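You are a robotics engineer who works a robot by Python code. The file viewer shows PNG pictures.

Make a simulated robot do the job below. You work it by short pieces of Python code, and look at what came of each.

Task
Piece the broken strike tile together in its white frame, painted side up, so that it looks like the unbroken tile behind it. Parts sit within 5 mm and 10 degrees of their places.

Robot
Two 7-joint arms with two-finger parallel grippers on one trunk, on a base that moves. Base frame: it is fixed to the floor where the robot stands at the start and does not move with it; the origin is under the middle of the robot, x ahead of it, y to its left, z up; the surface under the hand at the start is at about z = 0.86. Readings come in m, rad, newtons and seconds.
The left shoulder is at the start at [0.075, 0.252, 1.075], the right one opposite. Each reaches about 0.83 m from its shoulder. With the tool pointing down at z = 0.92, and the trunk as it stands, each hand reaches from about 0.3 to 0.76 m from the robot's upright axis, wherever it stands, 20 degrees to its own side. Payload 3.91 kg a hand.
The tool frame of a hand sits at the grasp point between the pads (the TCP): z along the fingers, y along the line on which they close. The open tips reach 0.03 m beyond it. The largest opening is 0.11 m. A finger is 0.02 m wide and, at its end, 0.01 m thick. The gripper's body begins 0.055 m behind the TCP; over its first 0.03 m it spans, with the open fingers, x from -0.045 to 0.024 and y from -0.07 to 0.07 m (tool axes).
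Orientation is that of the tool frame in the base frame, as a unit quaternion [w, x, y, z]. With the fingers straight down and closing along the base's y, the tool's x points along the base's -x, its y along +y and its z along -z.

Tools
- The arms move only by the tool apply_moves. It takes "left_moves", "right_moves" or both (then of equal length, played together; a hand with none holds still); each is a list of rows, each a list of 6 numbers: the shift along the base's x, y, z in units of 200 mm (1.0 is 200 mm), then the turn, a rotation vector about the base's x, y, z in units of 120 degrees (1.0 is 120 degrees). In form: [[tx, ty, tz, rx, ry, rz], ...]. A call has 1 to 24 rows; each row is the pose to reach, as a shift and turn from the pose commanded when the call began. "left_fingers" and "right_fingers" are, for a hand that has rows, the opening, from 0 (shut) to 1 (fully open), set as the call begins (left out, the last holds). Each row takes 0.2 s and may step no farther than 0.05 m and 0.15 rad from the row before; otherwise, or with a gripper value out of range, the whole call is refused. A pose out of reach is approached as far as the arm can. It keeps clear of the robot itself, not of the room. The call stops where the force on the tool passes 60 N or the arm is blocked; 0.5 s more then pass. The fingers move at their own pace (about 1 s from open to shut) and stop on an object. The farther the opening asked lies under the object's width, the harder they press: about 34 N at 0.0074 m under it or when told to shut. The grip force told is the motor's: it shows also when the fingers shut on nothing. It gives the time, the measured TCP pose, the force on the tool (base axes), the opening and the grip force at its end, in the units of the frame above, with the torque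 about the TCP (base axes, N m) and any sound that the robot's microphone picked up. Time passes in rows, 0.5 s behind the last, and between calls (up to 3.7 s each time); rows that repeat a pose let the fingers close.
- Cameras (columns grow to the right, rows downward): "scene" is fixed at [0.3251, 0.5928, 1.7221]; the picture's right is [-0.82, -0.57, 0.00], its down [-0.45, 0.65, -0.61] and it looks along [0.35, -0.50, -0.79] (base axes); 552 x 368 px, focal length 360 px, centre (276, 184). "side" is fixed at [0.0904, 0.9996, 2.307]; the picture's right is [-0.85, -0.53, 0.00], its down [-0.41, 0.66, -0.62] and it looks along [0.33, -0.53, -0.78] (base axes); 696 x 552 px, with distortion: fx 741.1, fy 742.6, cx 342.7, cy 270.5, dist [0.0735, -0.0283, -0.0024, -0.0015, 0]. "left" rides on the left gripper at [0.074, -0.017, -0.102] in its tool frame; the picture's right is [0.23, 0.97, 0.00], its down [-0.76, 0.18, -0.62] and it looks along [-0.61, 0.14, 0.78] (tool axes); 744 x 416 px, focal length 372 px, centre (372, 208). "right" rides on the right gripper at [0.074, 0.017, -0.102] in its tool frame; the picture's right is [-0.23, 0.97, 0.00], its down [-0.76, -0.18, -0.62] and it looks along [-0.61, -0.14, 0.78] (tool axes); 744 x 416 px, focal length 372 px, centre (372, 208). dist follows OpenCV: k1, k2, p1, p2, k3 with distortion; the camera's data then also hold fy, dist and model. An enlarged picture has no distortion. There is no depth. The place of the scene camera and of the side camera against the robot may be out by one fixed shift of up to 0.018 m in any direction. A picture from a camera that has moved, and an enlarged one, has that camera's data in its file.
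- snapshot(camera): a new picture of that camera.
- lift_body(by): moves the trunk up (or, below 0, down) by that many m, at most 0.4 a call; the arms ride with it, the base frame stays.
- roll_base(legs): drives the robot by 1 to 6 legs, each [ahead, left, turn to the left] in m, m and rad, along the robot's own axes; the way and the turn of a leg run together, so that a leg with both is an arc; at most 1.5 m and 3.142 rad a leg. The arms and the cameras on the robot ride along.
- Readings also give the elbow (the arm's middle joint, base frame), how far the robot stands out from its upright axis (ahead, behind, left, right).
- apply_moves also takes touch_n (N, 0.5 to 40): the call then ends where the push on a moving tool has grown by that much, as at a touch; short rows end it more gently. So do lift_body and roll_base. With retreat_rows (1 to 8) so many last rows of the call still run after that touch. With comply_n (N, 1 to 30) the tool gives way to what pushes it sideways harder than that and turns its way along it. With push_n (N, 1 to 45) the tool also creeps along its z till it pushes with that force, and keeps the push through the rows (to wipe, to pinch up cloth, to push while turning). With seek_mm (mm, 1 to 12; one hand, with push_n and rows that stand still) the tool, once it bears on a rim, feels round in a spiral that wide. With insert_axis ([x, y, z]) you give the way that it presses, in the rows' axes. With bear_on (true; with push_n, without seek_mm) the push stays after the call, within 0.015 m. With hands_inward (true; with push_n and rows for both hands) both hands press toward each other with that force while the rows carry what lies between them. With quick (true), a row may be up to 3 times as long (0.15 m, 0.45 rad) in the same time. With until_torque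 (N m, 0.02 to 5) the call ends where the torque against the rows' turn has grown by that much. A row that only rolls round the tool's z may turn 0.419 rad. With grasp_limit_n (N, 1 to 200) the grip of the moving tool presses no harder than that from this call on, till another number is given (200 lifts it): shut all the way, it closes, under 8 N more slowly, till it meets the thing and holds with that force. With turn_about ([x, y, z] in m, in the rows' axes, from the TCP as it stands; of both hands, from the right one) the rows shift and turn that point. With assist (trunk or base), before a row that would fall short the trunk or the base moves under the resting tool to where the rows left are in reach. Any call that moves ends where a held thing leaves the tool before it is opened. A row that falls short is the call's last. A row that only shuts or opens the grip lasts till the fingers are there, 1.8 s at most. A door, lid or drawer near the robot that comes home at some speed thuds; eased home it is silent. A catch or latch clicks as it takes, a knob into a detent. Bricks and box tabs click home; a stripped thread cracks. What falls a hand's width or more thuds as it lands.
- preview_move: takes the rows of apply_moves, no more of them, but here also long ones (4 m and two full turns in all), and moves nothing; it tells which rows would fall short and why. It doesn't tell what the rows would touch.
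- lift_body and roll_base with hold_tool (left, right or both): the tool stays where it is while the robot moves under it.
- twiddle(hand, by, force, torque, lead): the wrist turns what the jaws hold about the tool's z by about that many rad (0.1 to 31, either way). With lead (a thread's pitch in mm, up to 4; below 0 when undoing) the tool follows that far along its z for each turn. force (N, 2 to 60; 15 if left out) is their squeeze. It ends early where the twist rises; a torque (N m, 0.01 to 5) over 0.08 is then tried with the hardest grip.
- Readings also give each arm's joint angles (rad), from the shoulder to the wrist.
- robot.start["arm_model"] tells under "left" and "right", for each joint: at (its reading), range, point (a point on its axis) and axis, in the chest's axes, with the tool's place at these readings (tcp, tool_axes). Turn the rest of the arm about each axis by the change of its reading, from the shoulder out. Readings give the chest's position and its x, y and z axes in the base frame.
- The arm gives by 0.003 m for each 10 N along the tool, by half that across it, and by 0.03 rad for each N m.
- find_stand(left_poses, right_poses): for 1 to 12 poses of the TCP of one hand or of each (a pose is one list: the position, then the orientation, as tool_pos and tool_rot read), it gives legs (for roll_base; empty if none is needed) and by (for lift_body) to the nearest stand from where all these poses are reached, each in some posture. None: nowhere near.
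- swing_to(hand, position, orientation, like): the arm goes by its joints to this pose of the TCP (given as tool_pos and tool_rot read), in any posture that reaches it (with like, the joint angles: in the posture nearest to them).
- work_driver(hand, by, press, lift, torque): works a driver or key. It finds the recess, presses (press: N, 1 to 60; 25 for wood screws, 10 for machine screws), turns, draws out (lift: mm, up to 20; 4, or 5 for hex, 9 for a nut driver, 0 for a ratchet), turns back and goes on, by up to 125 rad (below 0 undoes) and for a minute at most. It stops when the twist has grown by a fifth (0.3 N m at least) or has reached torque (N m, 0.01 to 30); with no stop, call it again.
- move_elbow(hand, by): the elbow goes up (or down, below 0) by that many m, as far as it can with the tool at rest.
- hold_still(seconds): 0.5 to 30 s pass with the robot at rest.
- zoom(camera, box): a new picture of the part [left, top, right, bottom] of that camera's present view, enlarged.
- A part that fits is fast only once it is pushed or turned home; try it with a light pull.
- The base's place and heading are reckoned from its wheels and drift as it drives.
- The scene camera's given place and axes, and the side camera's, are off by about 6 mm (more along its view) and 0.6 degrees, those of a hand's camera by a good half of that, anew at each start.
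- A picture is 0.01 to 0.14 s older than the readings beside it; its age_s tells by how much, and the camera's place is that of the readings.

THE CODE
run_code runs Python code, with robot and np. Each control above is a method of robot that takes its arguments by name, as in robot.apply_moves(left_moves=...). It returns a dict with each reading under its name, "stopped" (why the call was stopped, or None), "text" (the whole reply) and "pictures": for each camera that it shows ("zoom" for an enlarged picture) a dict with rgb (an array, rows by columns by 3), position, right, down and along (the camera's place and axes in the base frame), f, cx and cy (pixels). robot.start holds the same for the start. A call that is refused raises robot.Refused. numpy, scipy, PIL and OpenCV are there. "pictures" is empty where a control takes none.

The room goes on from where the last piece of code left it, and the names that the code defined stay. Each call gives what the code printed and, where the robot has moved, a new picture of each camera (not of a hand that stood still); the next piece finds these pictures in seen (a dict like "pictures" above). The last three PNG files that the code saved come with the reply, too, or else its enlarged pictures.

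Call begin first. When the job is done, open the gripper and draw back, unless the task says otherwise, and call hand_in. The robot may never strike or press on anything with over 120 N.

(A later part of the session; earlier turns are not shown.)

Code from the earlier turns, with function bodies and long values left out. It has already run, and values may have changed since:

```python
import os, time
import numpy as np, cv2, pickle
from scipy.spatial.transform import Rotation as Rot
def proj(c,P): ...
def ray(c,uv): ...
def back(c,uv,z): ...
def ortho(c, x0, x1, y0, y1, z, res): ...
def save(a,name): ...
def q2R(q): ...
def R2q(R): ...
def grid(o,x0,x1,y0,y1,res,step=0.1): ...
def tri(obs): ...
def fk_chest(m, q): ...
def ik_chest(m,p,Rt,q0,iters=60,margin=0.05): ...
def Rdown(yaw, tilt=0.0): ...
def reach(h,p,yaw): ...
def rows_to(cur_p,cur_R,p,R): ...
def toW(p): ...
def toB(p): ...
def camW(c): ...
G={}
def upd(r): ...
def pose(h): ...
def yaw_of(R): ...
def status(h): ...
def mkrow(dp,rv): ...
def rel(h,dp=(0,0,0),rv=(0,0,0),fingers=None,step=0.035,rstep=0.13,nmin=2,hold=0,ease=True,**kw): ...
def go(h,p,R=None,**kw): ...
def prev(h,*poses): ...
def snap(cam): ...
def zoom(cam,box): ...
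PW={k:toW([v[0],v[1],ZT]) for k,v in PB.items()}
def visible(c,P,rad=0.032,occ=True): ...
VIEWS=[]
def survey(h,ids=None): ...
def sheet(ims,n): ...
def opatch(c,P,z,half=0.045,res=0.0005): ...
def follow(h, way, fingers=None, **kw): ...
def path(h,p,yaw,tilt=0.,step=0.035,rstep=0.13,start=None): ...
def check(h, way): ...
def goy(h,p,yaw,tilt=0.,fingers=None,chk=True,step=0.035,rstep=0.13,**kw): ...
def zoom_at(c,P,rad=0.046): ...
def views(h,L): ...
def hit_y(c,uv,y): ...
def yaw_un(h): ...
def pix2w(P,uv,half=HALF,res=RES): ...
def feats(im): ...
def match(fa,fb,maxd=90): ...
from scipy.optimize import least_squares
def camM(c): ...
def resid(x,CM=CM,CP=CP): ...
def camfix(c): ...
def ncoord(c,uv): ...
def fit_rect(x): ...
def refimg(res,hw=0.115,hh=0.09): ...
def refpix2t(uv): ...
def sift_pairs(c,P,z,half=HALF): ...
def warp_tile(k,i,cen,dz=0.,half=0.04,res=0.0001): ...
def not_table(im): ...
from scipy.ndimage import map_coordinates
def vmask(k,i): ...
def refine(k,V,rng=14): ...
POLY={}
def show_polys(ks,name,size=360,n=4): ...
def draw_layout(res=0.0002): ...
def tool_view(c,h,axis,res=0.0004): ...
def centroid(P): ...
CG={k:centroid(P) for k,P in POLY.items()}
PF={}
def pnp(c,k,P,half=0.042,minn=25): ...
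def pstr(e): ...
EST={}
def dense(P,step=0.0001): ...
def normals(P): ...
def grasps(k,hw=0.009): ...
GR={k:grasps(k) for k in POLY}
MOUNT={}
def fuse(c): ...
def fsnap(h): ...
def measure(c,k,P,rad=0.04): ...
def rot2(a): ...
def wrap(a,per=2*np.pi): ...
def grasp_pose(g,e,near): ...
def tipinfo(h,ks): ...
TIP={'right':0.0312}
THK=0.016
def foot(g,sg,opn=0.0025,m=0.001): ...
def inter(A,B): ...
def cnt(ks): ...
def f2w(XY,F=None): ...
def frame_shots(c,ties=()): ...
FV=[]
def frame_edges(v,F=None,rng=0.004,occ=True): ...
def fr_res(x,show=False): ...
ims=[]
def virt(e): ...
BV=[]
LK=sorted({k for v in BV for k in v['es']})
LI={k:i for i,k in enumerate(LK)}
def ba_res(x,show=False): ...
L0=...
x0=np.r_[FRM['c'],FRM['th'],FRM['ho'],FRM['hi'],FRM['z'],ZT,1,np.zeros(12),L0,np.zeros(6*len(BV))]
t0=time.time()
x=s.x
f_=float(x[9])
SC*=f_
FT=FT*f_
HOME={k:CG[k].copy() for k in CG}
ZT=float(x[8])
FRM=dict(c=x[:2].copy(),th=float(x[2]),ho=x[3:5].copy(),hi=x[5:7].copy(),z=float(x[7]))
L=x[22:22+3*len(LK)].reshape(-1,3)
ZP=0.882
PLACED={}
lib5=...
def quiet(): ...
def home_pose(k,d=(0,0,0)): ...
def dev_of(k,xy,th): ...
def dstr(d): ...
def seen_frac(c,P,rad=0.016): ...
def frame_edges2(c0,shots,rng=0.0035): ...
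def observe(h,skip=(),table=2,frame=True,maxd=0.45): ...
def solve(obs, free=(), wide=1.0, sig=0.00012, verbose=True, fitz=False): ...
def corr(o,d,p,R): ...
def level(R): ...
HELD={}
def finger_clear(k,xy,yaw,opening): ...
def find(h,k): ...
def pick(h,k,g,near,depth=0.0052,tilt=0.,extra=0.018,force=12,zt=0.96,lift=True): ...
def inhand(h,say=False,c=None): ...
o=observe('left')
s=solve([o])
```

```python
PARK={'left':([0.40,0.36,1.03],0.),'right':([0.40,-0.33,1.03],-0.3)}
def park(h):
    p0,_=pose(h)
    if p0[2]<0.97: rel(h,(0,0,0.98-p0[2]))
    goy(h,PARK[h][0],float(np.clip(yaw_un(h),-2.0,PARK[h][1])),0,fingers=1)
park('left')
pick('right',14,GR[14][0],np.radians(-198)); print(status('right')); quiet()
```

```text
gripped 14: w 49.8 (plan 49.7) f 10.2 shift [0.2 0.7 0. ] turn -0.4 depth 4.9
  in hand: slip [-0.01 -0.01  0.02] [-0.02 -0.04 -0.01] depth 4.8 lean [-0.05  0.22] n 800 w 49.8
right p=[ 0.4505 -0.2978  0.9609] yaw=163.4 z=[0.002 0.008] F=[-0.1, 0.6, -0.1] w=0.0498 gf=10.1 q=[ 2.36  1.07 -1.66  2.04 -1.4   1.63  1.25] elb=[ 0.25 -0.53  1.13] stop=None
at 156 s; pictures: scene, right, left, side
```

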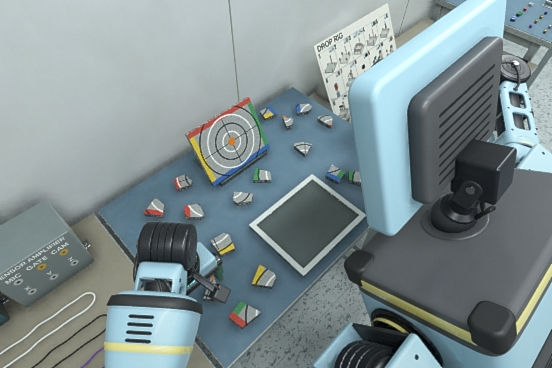

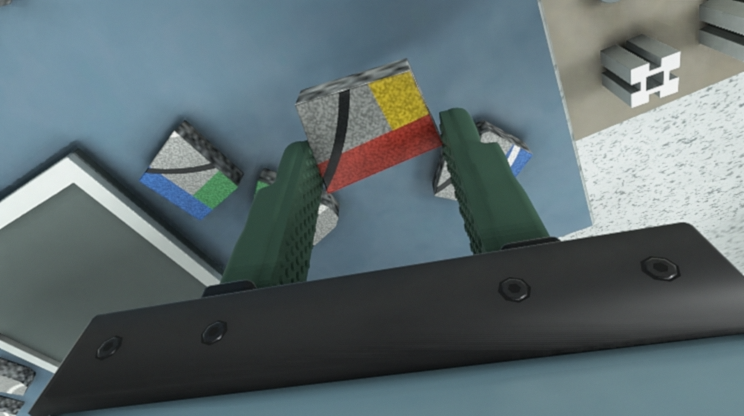

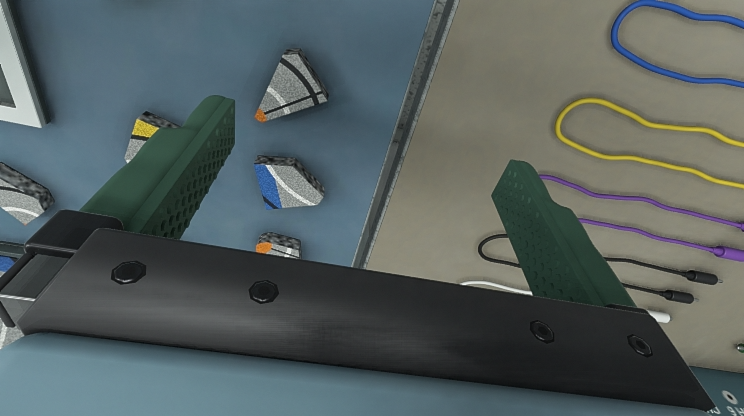

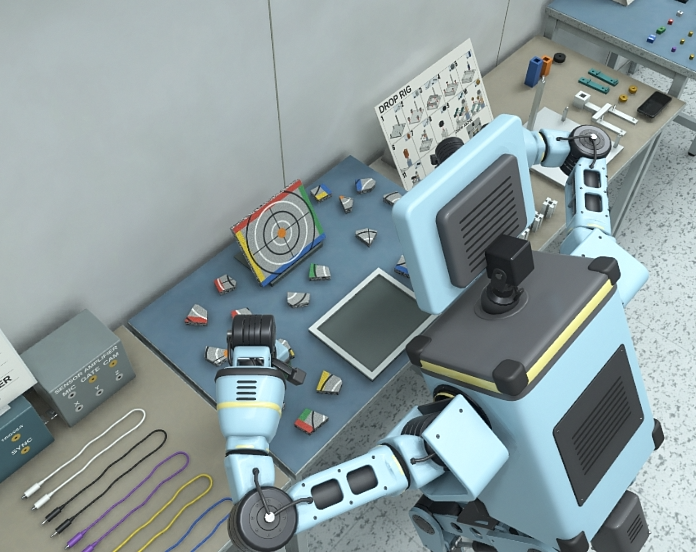

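```python
lib6=r'''
def tool_for(h,p,th):
    H=HELD[h]; R=Rot.from_euler('z',th)*H['tR'].inv(); return np.asarray(p)-R.apply(H['tp']),R
def carry(h,near,up=0.024,d=(0,0,0),zt=0.96):
    k=HELD[h]['k']; p,th=home_pose(k,d); pt,R=tool_for(h,p+[0,0,up],th); yaw=near+wrap(yaw_of(R)-near)
    goy(h,np.r_[pt[:2],max(zt,pt[2])],yaw,0,step=0.03,rstep=0.12); goy(h,pt,yaw,0,step=0.015)
LAST={}
def where(h,say=True,**kw):
    k=HELD[h]['k']; o=observe(h,skip=(k,),**kw); s=solve([o]); e=inhand(h,c=o['cam'])
    p,R=corr(o,s['D'][0],e['p'],e['R']); pt,Rt=corr(o,s['D'][0],*o['cam']['tool'])
    a=e['p']-o['cam']['position']; J=np.c_[np.eye(3),np.cross(np.eye(3),a).T]; sd=np.sqrt(np.diag(J@s['cov'][:6,:6]@J.T))
    th=R.as_euler('zyx')[0]; pb=p-R.apply([0,0,THK/2]); d=dev_of(k,pb,th)
    w=dict(o=o,s=s,p=p,R=R,pt=pt,Rt=Rt,d=d,up=p[2]-ZP,sd=sd); LAST[h]=w
    moved={j:dstr(v-PLACED[j]) for j,v in s['dev'].items() if np.abs((v-PLACED[j])/[.0003,.0003,.008]).max()>1}
    if say: print('  at',dstr(d),'up %.2f'%(w['up']*1000),'lean',np.round(level(R),2),'sd',np.round(sd*1000,2),'F',G[h+'_ft_force'],'refs',list(s['L']),len(o['E']),('MOVED %s'%moved) if moved else '')
    return w
def step_to(h,w,d,up,gain=1.,**kw):
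    k=HELD[h]['k']; p,th=home_pose(k,d); pt,R=tool_for(h,p+[0,0,up],th)
    dp=pt-w['pt']; rv=(R*w['Rt'].inv()).as_rotvec()
    return rel(h,dp*gain,rv*gain,hold=2,**kw)
def good(w,d,up,tol=0.0002,ztol=0.0004):
    e=w['d']-d
    return np.hypot(e[0],e[1])<tol and abs(e[2])<tol/0.035 and abs(w['up']-up)<ztol and np.abs(level(w['R'])).max()<0.5
def servo(h,d,up,n=5,tol=0.0002,ztol=0.0004,w=None):
    d=np.asarray(d,float)
    for i in range(n):
        w=w or where(h)
        if good(w,d,up,tol,ztol) or i==n-1: return w
        r=step_to(h,w,d,up,step=0.004); w=None
        if r['stopped']: raise RuntimeError(r['stopped'])
'''
open('lib6.py','w').write(lib6); exec(lib6)
carry('right',-0.25,up=0.026); print(status('right'))
w=servo('right',(0.001,-0.001,0),0.016); print(w['s']['edges']); quiet()
```

```text
right p=[0.487  0.0892 0.9327] yaw=-14.9 z=[-0.002  0.008] F=[0.1, 0.7, -1.0] w=0.0498 gf=9.6 q=[ 2.17 -0.05 -1.55  1.34 -1.51  1.6  -1.49] elb=[ 0.4  -0.21  1.11] stop=None
  at (-0.35 0.33 -0.10deg) up 25.55 lean [-0.01 -0.93] sd [0.15 0.08 0.12] F [0.1, 0.7, -1.0] refs [4] 83 
  at (0.84 -1.11 0.44deg) up 15.12 lean [ 0.03 -0.28] sd [0.22 0.07 0.29] F [0.1, 0.2, 0.3] refs [4] 85 
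  at (1.29 -1.11 -0.04deg) up 16.46 lean [-0.07  0.44] sd [0.21 0.08 0.28] F [-0.4, -0.3, -0.2] refs [] 113 
  at (1.19 -1.12 -0.04deg) up 15.74 lean [-0.  -0.2] sd [0.14 0.07 0.14] F [0.2, 0.6, -0.7] refs [4] 86 
  at (1.29 -0.71 -0.11deg) up 15.87 lean [0.25 0.14] sd [0.21 0.08 0.28] F [-0.7, 0.2, -0.3] refs [] 112 
[{'0X-1': (12, -0.01), '0X+1': (14, 0.03), '0Y+1': (62, 0.0), '1X-1': (4, 0.09), '1X+1': (11, -0.25), '1Y+1': (9, -0.02)}]
at 168 s; pictures: scene, right, side
```

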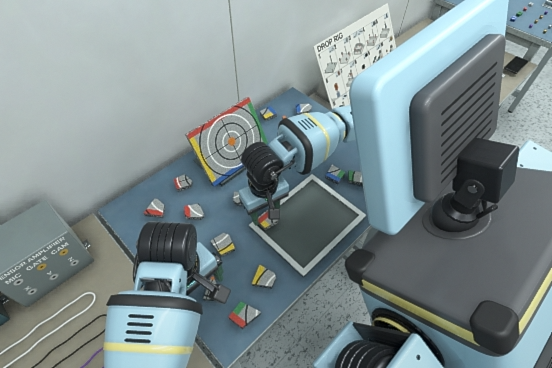

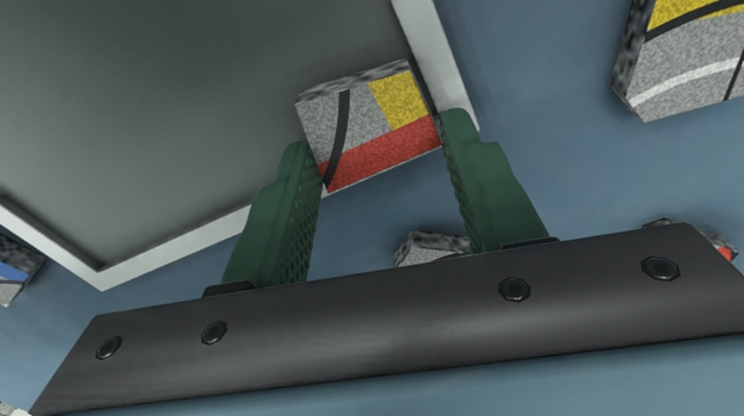

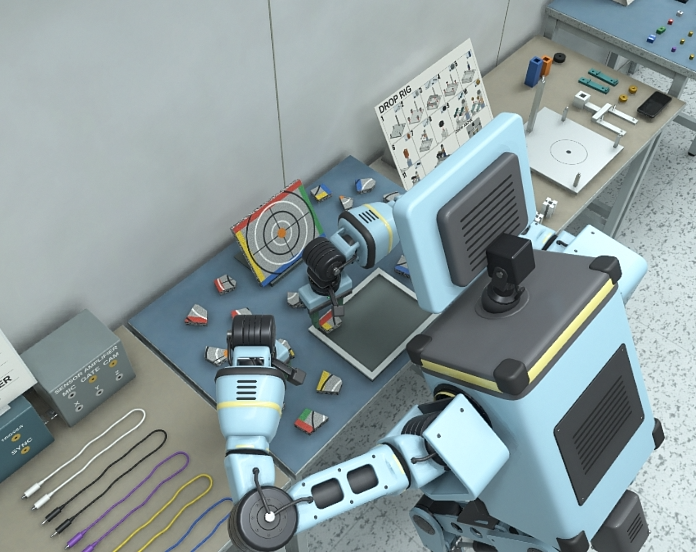

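```python
r=rel('right',(0,0,-0.010),nmin=8,ease=False,hold=1,touch_n=3); w=where('right')
if not r['stopped']:
    r=rel('right',(0,0,-0.011),nmin=14,ease=False,hold=2,touch_n=3); w=where('right')
print(status('right'),w['s']['edges']); quiet()
```

```text
at (0.24 -1.17 0.03deg) up 7.03 lean [0.33 0.07] sd [0.19 0.08 0.28] F [0.1, 0.8, -0.8] refs [] 138 
STOPPED stopped in row 7 (right hand): the force on the tool changed by as much as was asked; the commanded pose now lies on the row's line, as far along as the tool got
  at (0.27 -0.87 -0.02deg) up 3.05 lean [0.29 0.08] sd [0.19 0.08 0.28] F [-0.4, -0.2, 0.5] refs [] 127 
right p=[0.4872 0.0887 0.9109] yaw=-15.1 z=[-0.004 -0.012] F=[-0.4, -0.2, 0.5] w=0.0498 gf=10.4 q=[ 2.14 -0.06 -1.58  1.33 -1.53  1.58 -1.5 ] elb=[ 0.4 -0.2  1.1] stop=stopped in row 7 (right hand): the force on the tool changed by as much as was asked; the commanded pose now lies on the row's line, as far along as the tool got [{'0X-1': (9, -0.01), '0X+1': (10, 0.02), '0Y+1': (93, 0.0), '1X-1': (3, 0.02), '1X+1': (12, -0.23)}]
at 172 s; pictures: scene, right, side
```

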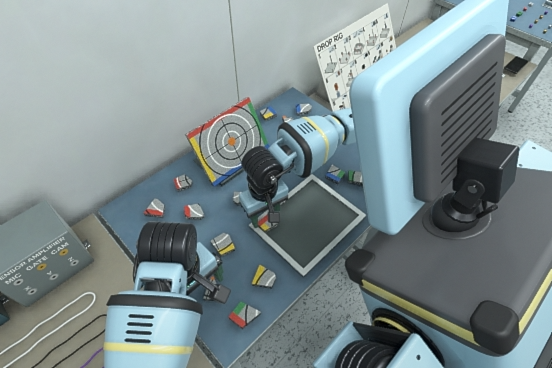

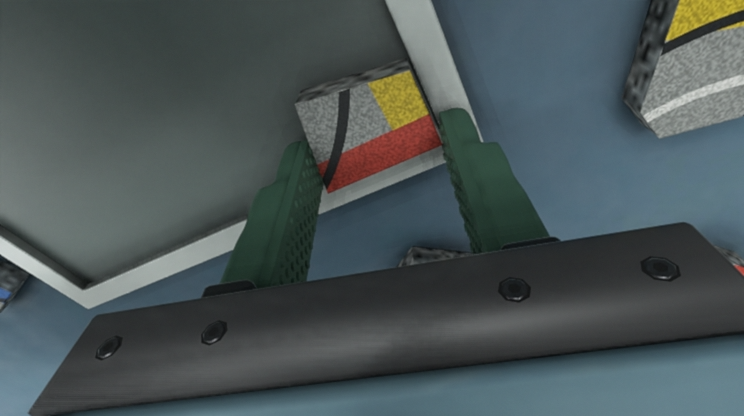

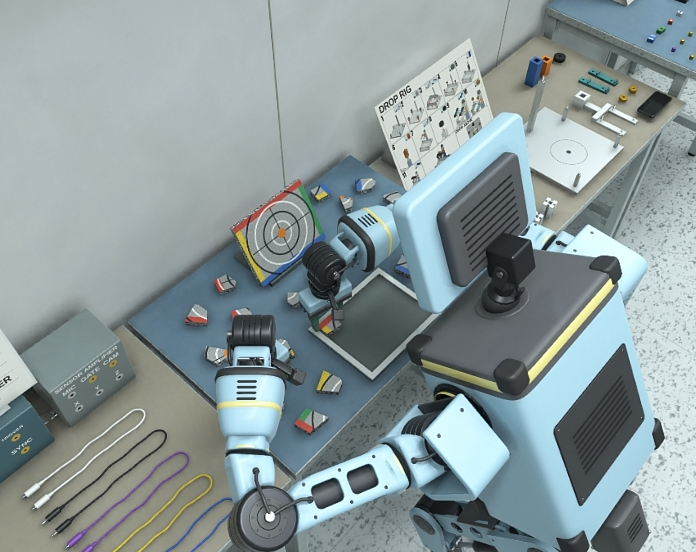

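```python
r=rel('right',(0,0,-0.0012),hold=4); w=where('right')
ZP=0.8850
r=rel('right',(0,0,0.004),hold=1); w=where('right')
for up in [0.0018,0.0008]:
    step_to('right',w,(0,0,0),up,gain=0.8); w=where('right')
quiet()
```

```text
at (0.23 -0.92 0.00deg) up 2.98 lean [ 0.23 -0.05] sd [0.19 0.08 0.28] F [-0.4, -0.2, 2.5] refs [] 127 
  at (0.41 -1.06 0.01deg) up 2.40 lean [0.32 0.05] sd [0.2  0.08 0.3 ] F [0.3, 0.0, -0.8] refs [] 131 
  at (-0.26 0.20 -0.03deg) up 2.27 lean [-0.37  0.14] sd [0.2  0.08 0.29] F [-0.1, 0.2, -0.5] refs [] 132 
  at (0.30 -0.77 -0.03deg) up 0.76 lean [0.08 0.06] sd [0.19 0.08 0.28] F [0.4, 0.3, -0.3] refs [] 129
at 176 s; pictures: scene, side
```

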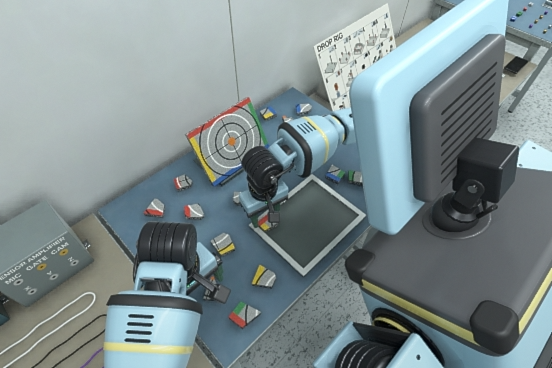

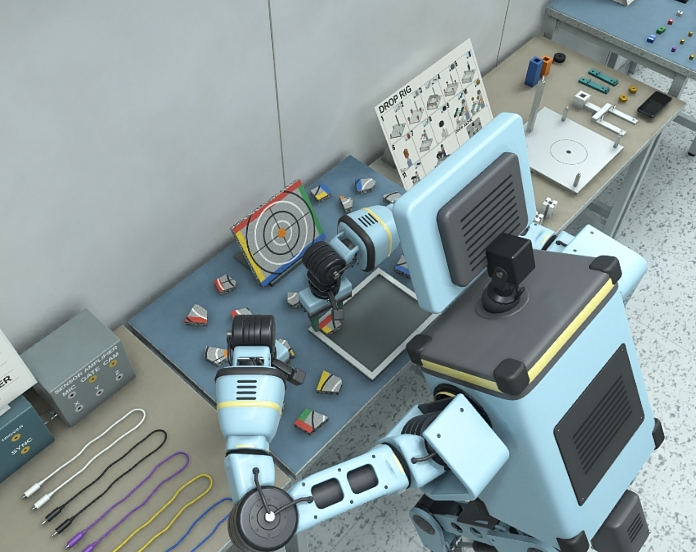

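```python
def tr(h,dX,dY,dZ,**kw):
    return rel(h,np.r_[rot2(FRM['th'])@[dX,dY],dZ],**kw)
def test(seq,**kw):
    global w
    for d in seq:
        w0=w; tr('right',*(np.array(d)/1000),**kw); w=where('right',False,table=0)
        print(d,'->',np.round(np.r_[w['d'][:2]-w0['d'][:2],w['up']-w0['up']]*1000,2),'turn %.2f'%np.degrees(w['d'][2]-w0['d'][2]),'lean',np.round(level(w['R'])-level(w0['R']),2))
test([(0,0,0),(0.5,-0.5,2),(0,0,0),(0.5,0,0),(0.5,0,0),(0,-0.5,0),(0,-0.5,0),(-0.5,0,0),(-0.5,0,0),(0,0.5,0),(0,0.5,0),(0,0.3,0),(0,0,-0.5),(0,0,-0.5)],hold=1)
print(dstr(w['d']),w['up']); quiet()
```

```text
(0, 0, 0) -> [0.21 0.16 0.07] turn 0.01 lean [-0.05  0.02]
(0.5, -0.5, 2) -> [ 0.02 -0.04  2.1 ] turn -0.00 lean [-0.01  0.02]
(0, 0, 0) -> [ 0.06  0.09 -0.09] turn 0.00 lean [-0.01 -0.01]
(0.5, 0, 0) -> [ 0.65 -0.84 -0.08] turn 0.02 lean [-0.12 -0.01]
(0.5, 0, 0) -> [0.33 0.09 0.31] turn 0.07 lean [ 0.11 -0.08]
(0, -0.5, 0) -> [ 0.44 -0.38  0.04] turn -0.09 lean [-0.02  0.11]
(0, -0.5, 0) -> [-0.04  0.23 -0.1 ] turn 0.01 lean [ 0.01 -0.02]
(-0.5, 0, 0) -> [-0.02 -0.03  0.07] turn 0.00 lean [0.02 0.02]
(-0.5, 0, 0) -> [-1.4   0.28 -0.29] turn -0.05 lean [-0.07  0.02]
(0, 0.5, 0) -> [-0.02 -0.18 -0.11] turn 0.02 lean [-0.   -0.01]
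(0, 0.5, 0) -> [0.02 0.05 0.03] turn 0.00 lean [0.01 0.02]
(0, 0.3, 0) -> [0.65 0.5  0.24] turn 0.07 lean [-0.01 -0.13]
(0, 0, -0.5) -> [ 0.06  0.02 -0.15] turn -0.01 lean [0.03 0.01]
(0, 0, -0.5) -> [-0.   -0.01  0.05] turn 0.01 lean [-0.04  0.01]
(1.26 -0.83 0.04deg) 0.002885282767660202
at 186 s; pictures: scene, side
```

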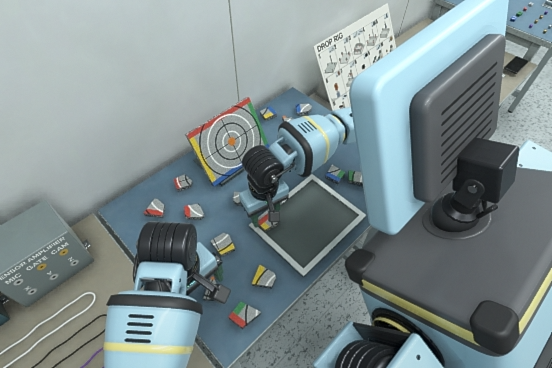

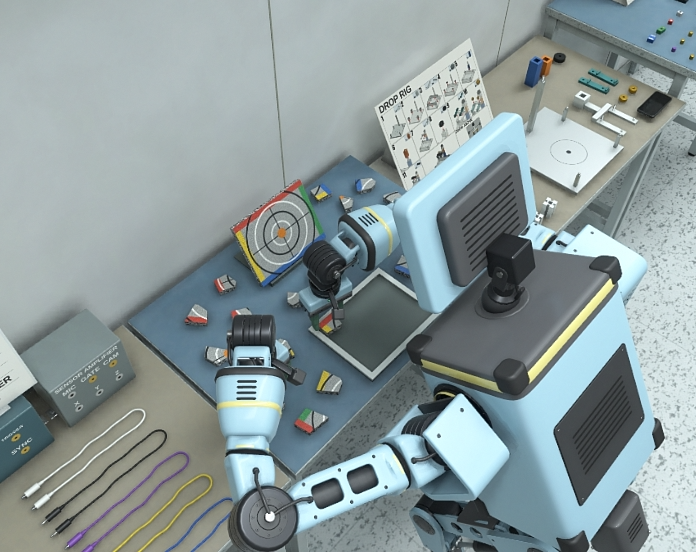

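```python
lib5=lib5.replace("seen_frac(c,EST[k]['p'])<0.9","seen_frac(c,EST[k]['p'])<0.6"); _H=HELD; exec(lib5); HELD=_H
def hop(h,dX,dY,dZ=0.,H=0.005,n=4,hold=1,rv=(0,0,0),**kw):
    d=np.r_[rot2(FRM['th'])@[dX,dY],dZ]; rv=np.asarray(rv,float)
    rows=[mkrow(d*[1,1,0]+[0,0,H],rv)]*2+[mkrow(d*[1,1,0]+[0,0,H+(dZ-H)*t],rv) for t in np.arange(1,n+1)/n]+[mkrow(d,rv)]*hold
    return upd(robot.apply_moves(**{h+'_moves':rows},**kw))
w=where('right'); cum=np.zeros(2); a0=None
for d in [(0,0),(0,0),(0,0),(0.25,0),(0.25,0),(0.25,0),(0,-0.25),(0,-0.25),(0,-0.25),(-0.25,0),(-0.25,0),(0,0.25),(0,0.25)]:
    hop('right',d[0]/1000,d[1]/1000); w=where('right',False); cum+=d
    print(cum,np.round(w['d'][:2]*1000-cum,2),'up %.2f'%(w['up']*1000),'turn %.2f'%np.degrees(w['d'][2]),'lean',np.round(level(w['R']),2),np.round(w['sd']*1000,2))
quiet()
```

```text
at (1.24 -0.56 -0.03deg) up 2.51 lean [0.05 0.13] sd [0.08 0.08 0.12] F [-0.1, 0.1, -0.2] refs [4] 141 
[0. 0.] [ 1.26 -0.11] up 1.97 turn 0.01 lean [0.02 0.08] [0.17 0.08 0.29]
[0. 0.] [1.24 0.14] up 2.31 turn 0.00 lean [0.02 0.07] [0.17 0.08 0.29]
[0. 0.] [ 0.56 -0.4 ] up 2.42 turn 0.00 lean [0.03 0.08] [0.17 0.08 0.29]
[0.25 0.  ] [ 0.62 -0.48] up 2.07 turn 0.01 lean [0.03 0.08] [0.18 0.08 0.29]
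[0.5 0. ] [ 0.85 -0.89] up 2.68 turn -0.03 lean [0.03 0.14] [0.08 0.08 0.14]
[0.75 0.  ] [ 0.6  -0.56] up 1.82 turn -0.03 lean [0.   0.16] [0.07 0.08 0.13]
[ 0.75 -0.25] [0.94 0.4 ] up 2.45 turn -0.00 lean [-0.01  0.09] [0.17 0.07 0.29]
[ 0.75 -0.5 ] [ 1.37 -0.47] up 2.04 turn 0.00 lean [-0.01  0.18] [0.08 0.07 0.13]
[ 0.75 -0.75] [0.67 0.06] up 2.79 turn -0.04 lean [-0.01  0.14] [0.08 0.08 0.13]
[ 0.5  -0.75] [ 0.52 -0.26] up 2.44 turn -0.02 lean [-0.    0.16] [0.08 0.08 0.12]
[ 0.25 -0.75] [ 0.74 -0.01] up 2.79 turn -0.04 lean [0.   0.16] [0.08 0.08 0.12]
[ 0.25 -0.5 ] [0.72 0.09] up 2.63 turn 0.02 lean [-0.07  0.08] [0.17 0.08 0.28]
[ 0.25 -0.25] [0.73 0.03] up 1.99 turn 0.01 lean [-0.05  0.11] [0.18 0.08 0.29]
at 205 s; pictures: scene, side
```

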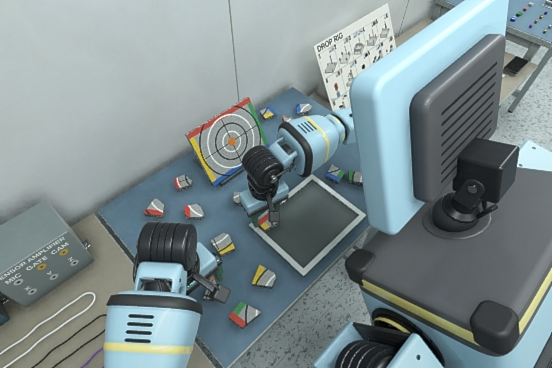

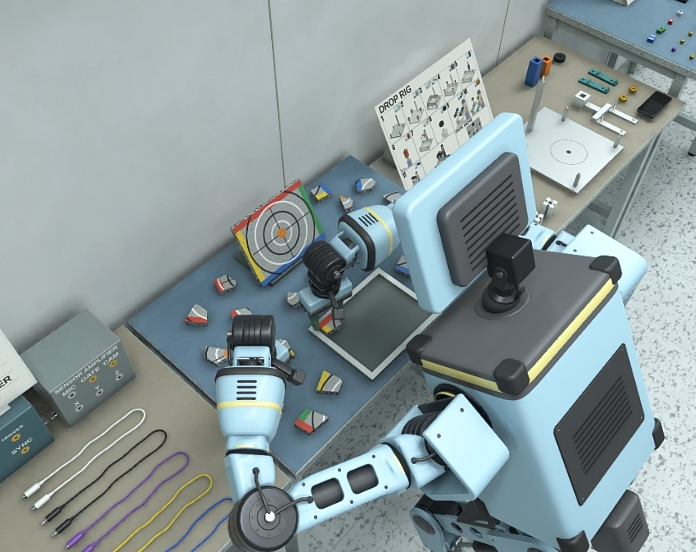

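```python
G0=0.0012; LINKS=[]
for a in POLY:
    Na,La=normals(POLY[a])
    for i in range(len(POLY[a])):
        p,q=POLY[a][i],POLY[a][(i+1)%len(POLY[a])]; n=Na[i]; m=(p+q)/2
        if abs(n[0])>0.99 and abs(m[0])>0.107 or abs(n[1])>0.99 and abs(m[1])>0.082:
            LINKS+=[(a,0,p,np.round(n)),(a,0,q,np.round(n))]; continue
        for b in POLY:
            if b<=a: continue
            Nb,Lb=normals(POLY[b])
            for j in range(len(POLY[b])):
                p2,q2=POLY[b][j],POLY[b][(j+1)%len(POLY[b])]
                if n@Nb[j]<-0.97 and np.linalg.norm((p2+q2)/2-m)<0.005:
                    nn=(n-Nb[j]); nn/=np.linalg.norm(nn); LINKS+=[(a,b,p,nn),(a,b,q,nn)]
NB={k:sorted({l[1] if l[0]==k else l[0] for l in LINKS if k in l[:2]}) for k in POLY}; print(NB)
JG=np.zeros((len(LINKS),63))
for i,(a,b,p,n) in enumerate(LINKS):
    for k,sg in((a,-1),(b,1)):
        if k: r_=p-CG[k]; JG[i,3*k:3*k+3]=sg*np.array([n[0],n[1],n[1]*r_[0]-n[0]*r_[1]])
POCKET={19,15,8,7,3,1}
lib7=r'''
def gaps_of(k,d):
    x=np.zeros(63)
    for j,v in PLACED.items(): x[3*j:3*j+3]=v
    x[3*k:3*k+3]=d; g=G0+JG@x; out={}
    for (a,b,p,n),v in zip(LINKS,g):
        if k in(a,b):
            j=b if a==k else a
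            if j==0 or j in PLACED: out[j]=min(out.get(j,9),round(float(v)*1000,2))
    return out
def target(k,placed=None):
    placed=PLACED if placed is None else placed
    fr=[j for j in POLY if j not in placed or j==k]; x0=np.zeros(63)
    for j,v in placed.items():
        if j!=k: x0[3*j:3*j+3]=v
    cols=np.concatenate([np.arange(3*j,3*j+3) for j in fr]); sc=np.tile([.001,.001,.03],len(fr))
    wt=np.array([(2.5 if (a in POCKET and a in fr) or (b in POCKET and b in fr) else 1.)*(0.7 if b==0 else 1)*((a in fr) or (b in fr)) for a,b,p,n in LINKS])
    def res(y):
        x=x0.copy(); x[cols]=y*sc
        return np.r_[wt*np.exp(-(JG@x)/0.0008),y*0.6]
    y=least_squares(res,np.zeros(len(cols))).x*sc
    return y.reshape(-1,3)[fr.index(k)]
def err_of(w,d):
    e=w['d']-d; return np.hypot(e[0],e[1])+0.5*abs(e[2])*0.025
def land(h,d,tol=0.0003,n=9,w=None):
    # the shard is in its gap just over the floor: land it, and again until it lies right
    w=w or where(h); Fz=0
    for i in range(n):
        e=d-w['d']; g=0.55; rv=[0,0,e[2]*0.8 if abs(e[2])>0.006 else 0]
        dz=-max(w['up'],0)-0.0005+max(Fz,0)*0.0003 if (w['up']>0.0003 or Fz>1.5) else 0.
        r=hop(h,e[0]*g,e[1]*g,dz,H=0.003 if w['up']<0.002 else 0.,n=4,hold=3,rv=rv)
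        if r['stopped']: raise RuntimeError(r['stopped'])
        w=where(h); Fz=G[h+'_ft_force'][2]
        if Fz>8: rel(h,(0,0,0.003)); raise RuntimeError('presses')
        if w['up']<0.0006 and err_of(w,d)<tol+i*0.00002: break
    return w
def release(h,gap=0.005):
    k=HELD[h]['k']; w=LAST[h]
    rel(h,(0,0,0),fingers=(G[h+'_gripper_width']+gap)/0.11,nmin=4)
    PLACED[k]=w['d'].copy(); HELD.pop(h)
    o=observe(h); s=solve([o],free=(k,)); e=o['es'].get(k)
    if e is not None:
        p,R=corr(o,s['D'][0],e['p'],e['R']); PLACED[k]=dev_of(k,p,R.as_euler('zyx')[0])
        print('released %d:'%k,dstr(PLACED[k]),'up %.2f'%((p[2]-ZP)*1000),'lean',np.round(level(R),2),'gaps',gaps_of(k,PLACED[k]),G['stopped'],[l for l in G['text'].split('\n') if 'sound' in l or 'heard' in l])
    else: print('released, not seen')
    rel(h,(0,0,0.015),step=0.006)
def audit(h,z=1.0,views=None,free=None,sig=0.0003):
    # a look from above at all laid shards and the rim
    obs=[]
    if views is None:
        p0,_=pose(h); rel(h,(0,0,z-p0[2]),fingers=1); obs.append(observe(h))
    else:
        for p,yaw,tl in views: goy(h,p,yaw,tl,fingers=1); obs.append(observe(h))
    s=solve(obs,free=free or (),sig=sig); ch={}
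    for k,v in s['dev'].items():
        if np.abs((v-PLACED[k])/[.00015,.00015,.004]).max()>1: ch[k]=dstr(PLACED[k])+'>'+dstr(v)
        if s['sd'][k][:2].max()<0.0002: PLACED[k]=v
    print('audit',sorted(s['dev']),'changes',ch,'sd',np.round(np.mean([s['sd'][k] for k in s['dev']],0)*1000,2),s['edges'])
    return obs,s
'''
open('lib7.py','w').write(lib7); exec(lib7)
for k in POLY: print(k,dstr(target(k)),end='; ')
d=target(14); print('\ntarget',dstr(d))
w=land('right',d); quiet()
```

```text
{1: [0, 8, 11], 2: [0, 4, 7, 10, 14], 3: [4, 6, 10, 16, 17], 4: [0, 2, 3, 17, 18], 5: [0, 12, 15, 19, 20], 6: [3, 8, 9, 10, 13, 15], 7: [0, 2, 9, 10, 14], 8: [0, 1, 6, 9, 13], 9: [0, 6, 7, 8, 10], 10: [2, 3, 6, 7, 9], 11: [0, 1, 13, 19], 12: [0, 5, 19], 13: [6, 8, 11, 15, 19], 14: [0, 2, 7], 15: [5, 6, 13, 16, 19, 20], 16: [3, 15, 17, 20], 17: [0, 3, 4, 16, 18, 20], 18: [0, 4, 17], 19: [0, 5, 11, 12, 13, 15], 20: [0, 5, 15, 16, 17]}
1 (0.15 -0.09 0.07deg); 2 (-0.56 -0.43 -0.09deg); 3 (-0.42 -0.33 -0.12deg); 4 (-0.71 -0.37 0.01deg); 5 (-0.27 -0.78 -0.10deg); 6 (-0.04 0.14 -0.43deg); 7 (-0.32 0.06 -0.02deg); 8 (0.19 0.29 0.03deg); 9 (-0.07 0.18 -0.06deg); 10 (-0.04 -0.13 -0.06deg); 11 (0.43 -0.25 0.09deg); 12 (-0.10 -0.68 0.03deg); 13 (-0.31 -0.09 -0.38deg); 14 (-0.64 0.21 0.03deg); 15 (-0.42 -0.44 -0.11deg); 16 (-0.74 -0.92 -0.08deg); 17 (-0.79 -0.73 0.18deg); 18 (-0.55 -0.34 0.04deg); 19 (0.09 -0.38 -0.03deg); 20 (-0.82 -0.71 0.06deg); 
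target (-0.64 0.21 0.03deg)
  at (0.98 -0.23 0.02deg) up 2.01 lean [-0.03  0.06] sd [0.18 0.08 0.29] F [1.0, 0.3, -0.6] refs [4] 98 
  at (1.04 -0.27 -0.04deg) up -0.23 lean [0.05 0.13] sd [0.08 0.08 0.13] F [-0.8, -0.8, -0.7] refs [4] 127 
  at (-0.28 0.07 -0.03deg) up -0.24 lean [0.03 0.1 ] sd [0.08 0.08 0.13] F [0.3, -0.4, -0.1] refs [4] 126 
  at (-0.59 -0.07 -0.04deg) up -0.20 lean [0.07 0.11] sd [0.08 0.08 0.13] F [0.6, 0.7, 0.2] refs [4] 131
at 211 s; pictures: scene, side
```

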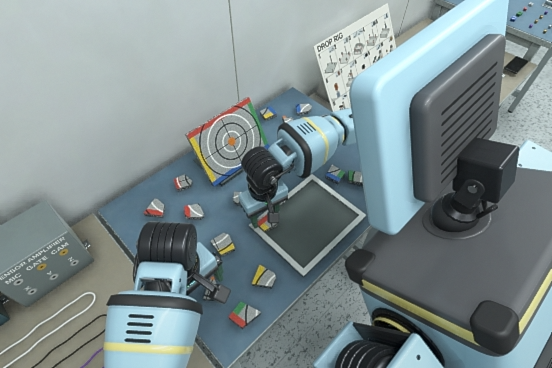

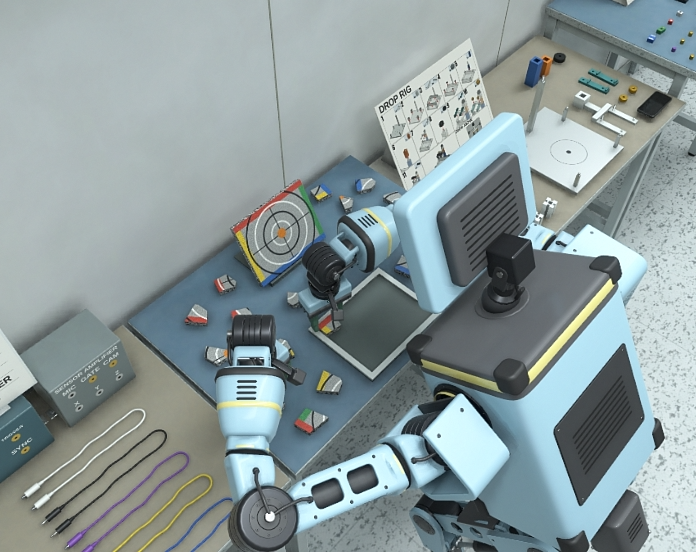

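```python
ZP=0.8848
LINKS+=[(6,16,np.array([0.0005,-0.0018]),np.array([-0.47,-0.88]))]*2
JG=np.zeros((len(LINKS),63))
for i,(a,b,p,n) in enumerate(LINKS):
    for k,sg in((a,-1),(b,1)):
        if k: r_=p-CG[k]; JG[i,3*k:3*k+3]=sg*np.array([n[0],n[1],n[1]*r_[0]-n[0]*r_[1]])
lib7=lib7.replace('y*0.6]','y*0.9]'); exec(lib7)
release('right')
obs,s=audit('right',free=(14,))
s2=solve(obs,free=(14,),fitz=True); print(s2['dz'],s2['sdz'],dstr(s2['dev'][14]),list(s2['L']))
o=obs[0]; z=fuse(zoom_at(o['cam'],home_pose(14)[0],0.04)); save(z['rgb'],'a.png')
```

```text
released 14: (-0.57 -0.06 -0.01deg) up -0.05 lean [ 0.05 -0.14] gaps {0: 0.63} None []
audit [14] changes {14: '(-0.57 -0.06 -0.01deg)>(-0.57 0.19 -0.10deg)'} sd [0.04 0.08 1.08] [{'0X-1': (9, -0.01), '0X+1': (34, -0.01), '0Y+1': (112, 0.0)}]
2.667893449306362e-05 0.00024063653662360665 (-0.57 0.18 -0.10deg) [4, 10, 14]
at 215 s; pictures: scene, right, side, a.png
```

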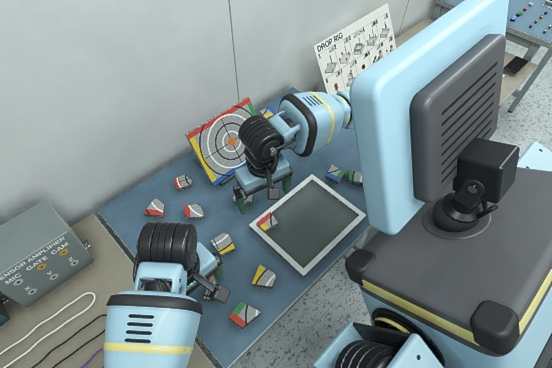

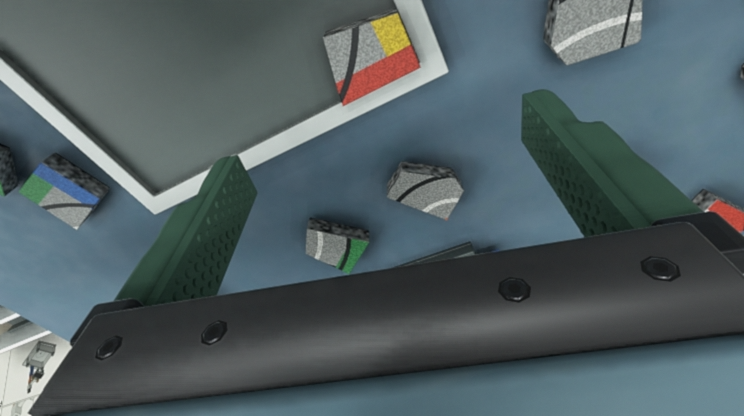

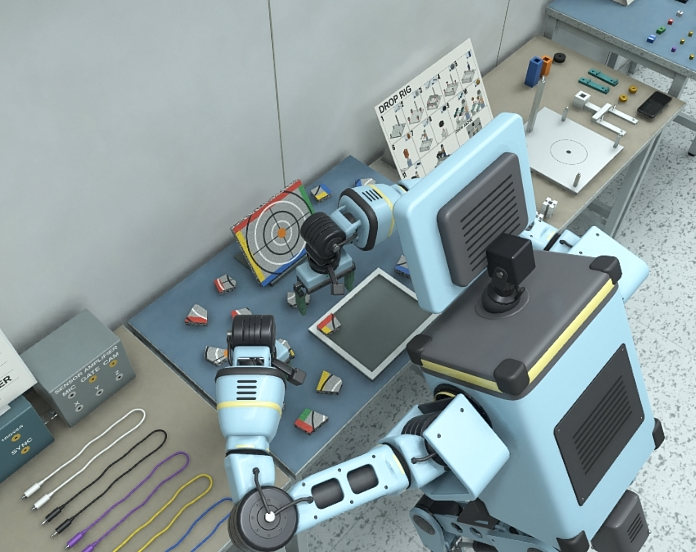

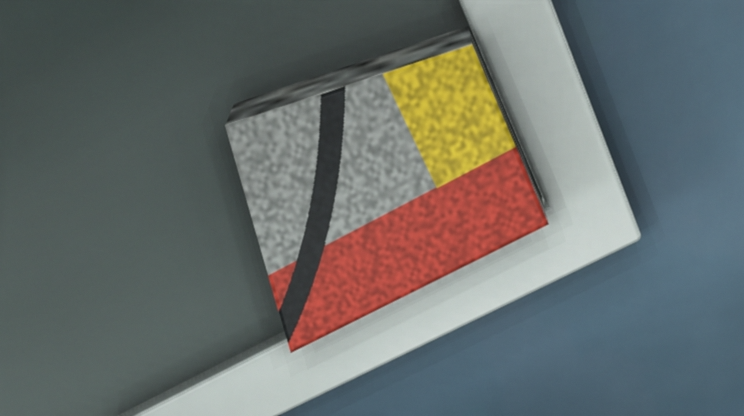

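```python
lib8=r'''
def hover(h,d,up,tol=0.00045,n=7):
    w=where(h); step_to(h,w,d,up,step=0.004); w=where(h)
    for i in range(n):
        lv=np.abs(level(w['R'])).max()
        if err_of(w,d)<tol and lv<0.6 and abs(w['up']-up)<0.001: break
        e=d-w['d']; rv=np.array([0,0,e[2]*0.8 if abs(e[2])>0.005 else 0])
        if lv>0.5: step_to(h,w,d,up,gain=0.7)
        else: hop(h,e[0]*0.6,e[1]*0.6,(up-w['up'])*0.7,H=0.003,rv=rv)
        w=where(h)
    return w
def free_fingers(h,d,opn=0.0028):
    H=HELD[h]; k=H['k']; p,th=home_pose(k,d); pt,R=tool_for(h,p,th); tip=(pt+R.apply([0,0,TIP[h]]))[:2]; yaw=yaw_of(R)
    n=np.array([-np.sin(yaw),np.cos(yaw)]); t=np.array([n[1],-n[0]]); w2=G[h+'_gripper_width']/2; bad=set()
    for sg in(1,-1):
        Q=np.array([tip+t*a+sg*n*b for a,b in [(-.0108,w2),(.0108,w2),(.0108,w2+.0105+opn),(-.0108,w2+.0105+opn)]])
        for j,v in PLACED.items():
            pj,tj=home_pose(j,v)
            if inter(Q,(POLY[j]-CG[j])@rot2(tj).T+pj[:2]): bad.add(j)
    return bad
def setdown(h,near,d=None):
    k=HELD[h]['k']; d=target(k) if d is None else np.asarray(d,float); print('target',dstr(d),gaps_of(k,d))
    bad=free_fingers(h,d)
    if bad: raise RuntimeError('no room for the fingers: %s'%bad)
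    if near is not None: carry(h,near,up=0.025,d=d)
    nb=[j for j in NB[k] if j in PLACED]
    up=0.0185 if nb else 0.0085
    w=hover(h,d,up,tol=0.00045)
    dz=w['up']-0.0022
    r=rel(h,(0,0,-dz),nmin=int(dz/0.0013),ease=False,hold=1,touch_n=3.5)
    w=where(h)
    if w['up']>0.004: raise RuntimeError('held up on the way down')
    w=land(h,d,w=w); release(h)
def turn_needed(k): return wrap(FRM['th']-EST[k]['th'])
def options(h,k,gs):
    out=[]; off=lambda p:np.interp(np.hypot(p[0]-0.075,abs(p[1]-(0.252 if h=='left' else -0.252))),[0.3,0.45,0.62],[0,0,0])
    for g in gs:
        xy,y0=grasp_pose(g,EST[k],-1.5); t=turn_needed(k)
        for y in(y0-np.pi,y0,y0+np.pi):
            for tt in(t,t-np.sign(t)*2*np.pi):
                if -4.3<y<(1.3 if h=='left' else 0.3) and -4.2<y+tt<(1.1 if h=='left' else 0.8): out.append('phi %.0f pick %.0f place %.0f'%tuple(np.degrees([g['phi'],y,y+tt])))
    return out
def gr(k,phi): return min(GR[k],key=lambda g:abs(wrap(g['phi']-np.radians(phi))))
def do(h,k,phi,pk,pl,**kw):
    pick(h,k,gr(k,phi),np.radians(pk),**kw); setdown(h,np.radians(pl)); audit(h)
'''
open('lib8.py','w').write(lib8); exec(lib8)
for k,phi,h in [(11,0,'right'),(13,134,'right'),(6,56,'left'),(2,180,'left'),(20,47,'right'),(20,-171,'right'),(5,123,'left'),(12,84,'right')]: print(k,h,options(h,k,[gr(k,phi)]))
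do('right',11,0,-52,-180); quiet()
```

```text
11 right ['phi -0 pick -233 place -1', 'phi -0 pick -53 place -181']
13 right ['phi 134 pick -183 place -227', 'phi 134 pick -3 place -47']
6 left ['phi 56 pick -228 place 55', 'phi 56 pick -48 place -125']
2 left ['phi 180 pick -245 place -181', 'phi 180 pick -65 place -1']
20 right ['phi 47 pick -95 place -134']
20 right ['phi -171 pick -133 place -172']
5 left ['phi 123 pick -131 place -238', 'phi 123 pick 49 place -58']
12 right ['phi 84 pick -174 place -97']
gripped 11: w 52.1 (plan 52.6) f 10.2 shift [-0.1  0.3 -0.1] turn 0.2 depth 5.4
  in hand: slip [ 0.03  0.01 -0.03] [-0.01  0.04 -0.  ] depth 5.4 lean [ 0.17 -0.26] n 753 w 52.1
target (0.42 -0.23 0.09deg) {0: 0.74}
  at (1.11 -0.34 0.36deg) up 24.82 lean [-0.39  0.1 ] sd [0.24 0.11 0.08] F [0.3, -0.4, -1.1] refs [12, 14, 19] 41 MOVED {14: '(0.34 -0.04 0.06deg)'}
  at (0.24 -0.62 -0.03deg) up 7.22 lean [-0.13 -0.08] sd [0.26 0.13 0.09] F [0.3, 0.7, 0.1] refs [12, 19] 36 
  at (0.23 -0.49 -0.05deg) up 8.54 lean [-0.14 -0.07] sd [0.25 0.13 0.09] F [-0.4, -0.2, -1.1] refs [12, 19] 38 
  at (-0.41 -1.07 -0.06deg) up 1.62 lean [-0.09 -0.05] sd [0.28 0.14 0.09] F [0.2, -0.6, -0.5] refs [12, 19] 31 
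  at (0.59 0.18 -0.02deg) up -0.20 lean [-0.04 -0.08] sd [0.23 0.11 0.09] F [-0.1, 0.4, -0.4] refs [12, 19] 48 
  at (0.64 0.32 -0.02deg) up 0.13 lean [-0.06 -0.07] sd [0.22 0.1  0.09] F [0.5, 0.7, -1.4] refs [12, 19] 50 
  at (-0.05 -0.28 -0.02deg) up 0.11 lean [-0.05 -0.07] sd [0.25 0.15 0.09] F [0.6, 0.6, -0.4] refs [12, 19] 36 
  at (0.36 -0.71 -0.10deg) up -0.39 lean [-0.11  0.01] sd [0.27 0.15 0.09] F [-0.5, -0.2, 0.3] refs [12, 19] 32 
  at (0.81 0.03 -0.12deg) up -0.35 lean [-0.18 -0.02] sd [0.27 0.18 0.09] F [-0.5, -0.7, -1.7] refs [12, 19] 33 
  at (0.82 0.25 -0.13deg) up -0.04 lean [-0.19 -0.04] sd [0.27 0.23 0.1 ] F [0.8, -0.2, -0.7] refs [12, 19] 32 
  at (-0.01 -0.26 -0.05deg) up -0.07 lean [-0.17 -0.04] sd [0.26 0.15 0.09] F [0.2, 0.3, -0.9] refs [12, 19] 35 
  at (0.31 -0.26 -0.05deg) up -0.15 lean [-0.31 -0.03] sd [0.26 0.15 0.09] F [-0.3, 0.6, -0.2] refs [12, 19] 35 
released 11: (0.66 0.29 0.14deg) up -0.35 lean [-0.25  0.02] gaps {0: 0.49} None []
audit [11, 14] changes {11: '(0.66 0.29 0.14deg)>(0.48 0.32 -0.00deg)'} sd [0.07 0.06 1.3 ] [{'0X-1': (35, -0.0), '0X+1': (42, -0.02), '0Y-1': (90, 0.02), '0Y+1': (22, 0.08)}]
at 256 s; pictures: scene, right, side
```

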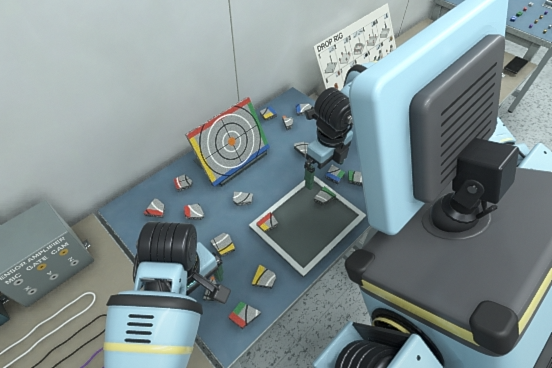

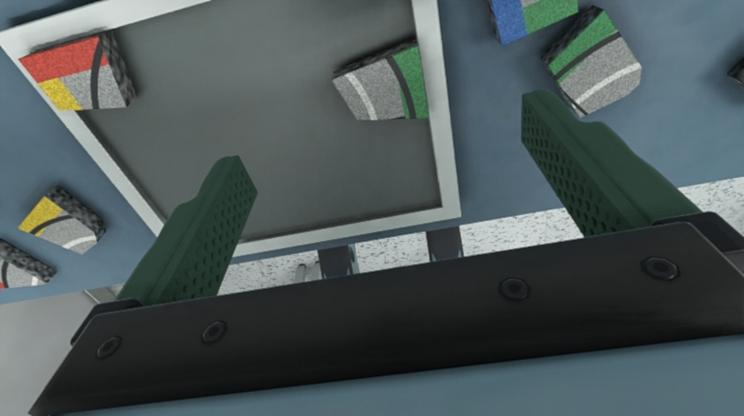

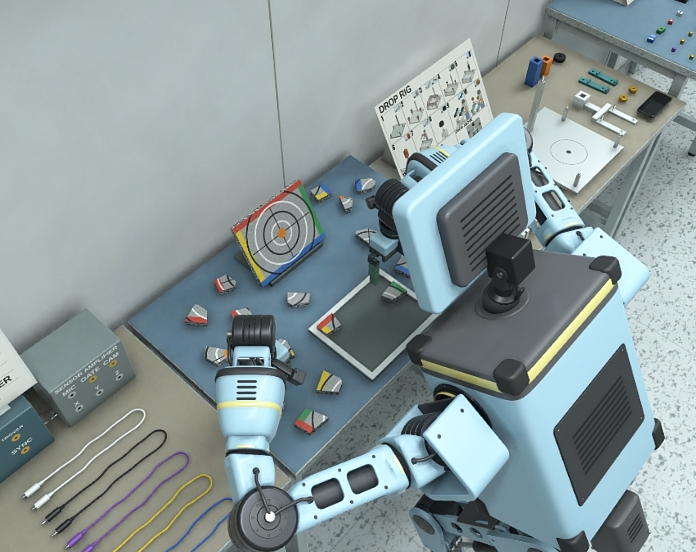

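```python
lib5=lib5.replace("out.append(r_/np.where(ring==1,0.0006,0.00025))","out.append(r_/np.where(ring==1,0.0006,0.00025+0.0015*np.maximum(0,np.abs(E[:,6])-0.65)))")
_H=HELD; exec(lib5); HELD=_H
do('right',13,134,-3,-47); quiet()
```

```text
gripped 13: w 44.7 (plan 45.3) f 10.1 shift [-0.5  0.2 -0.4] turn 0.8 depth 5.4
  in hand: slip [0. 0. 0.] [-0.01  0.01 -0.  ] depth 5.4 lean [ 0.01 -0.03] n 613 w 44.7
target (-0.32 -0.05 -0.41deg) {11: 1.91}
  at (-0.37 1.04 -0.43deg) up 23.82 lean [ 0.2  -0.03] sd [0.12 0.2  0.11] F [0.8, -1.5, -0.3] refs [11] 108 
  at (-1.14 0.33 -0.36deg) up 18.31 lean [ 0.17 -0.1 ] sd [0.12 0.2  0.11] F [0.3, -0.1, -1.4] refs [11] 113 MOVED {11: '(-0.32 -0.22 0.05deg)'}
  at (-0.11 -0.03 -0.36deg) up 18.69 lean [ 0.16 -0.1 ] sd [0.12 0.2  0.11] F [-0.3, 0.2, -0.8] refs [11] 114 
  at (-0.26 0.12 -0.39deg) up 2.49 lean [ 0.17 -0.1 ] sd [0.1  0.16 0.1 ] F [0.7, 0.5, 0.2] refs [11] 96 
  at (-0.32 0.23 -0.41deg) up -0.05 lean [-0.01  0.05] sd [0.1  0.16 0.1 ] F [-0.5, 0.0, 1.2] refs [11] 94 
released 13: (-0.34 0.23 -0.43deg) up -0.07 lean [-0.01  0.08] gaps {11: 1.84} None []
audit [11, 13] changes {11: '(0.48 0.32 -0.00deg)>(0.36 -0.01 -0.05deg)'} sd [0.06 0.05 1.34] [{'0X+1': (86, -0.0), '0Y-1': (29, 0.05), '0Y+1': (59, 0.04)}]
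at 286 s; pictures: scene, right, side
```

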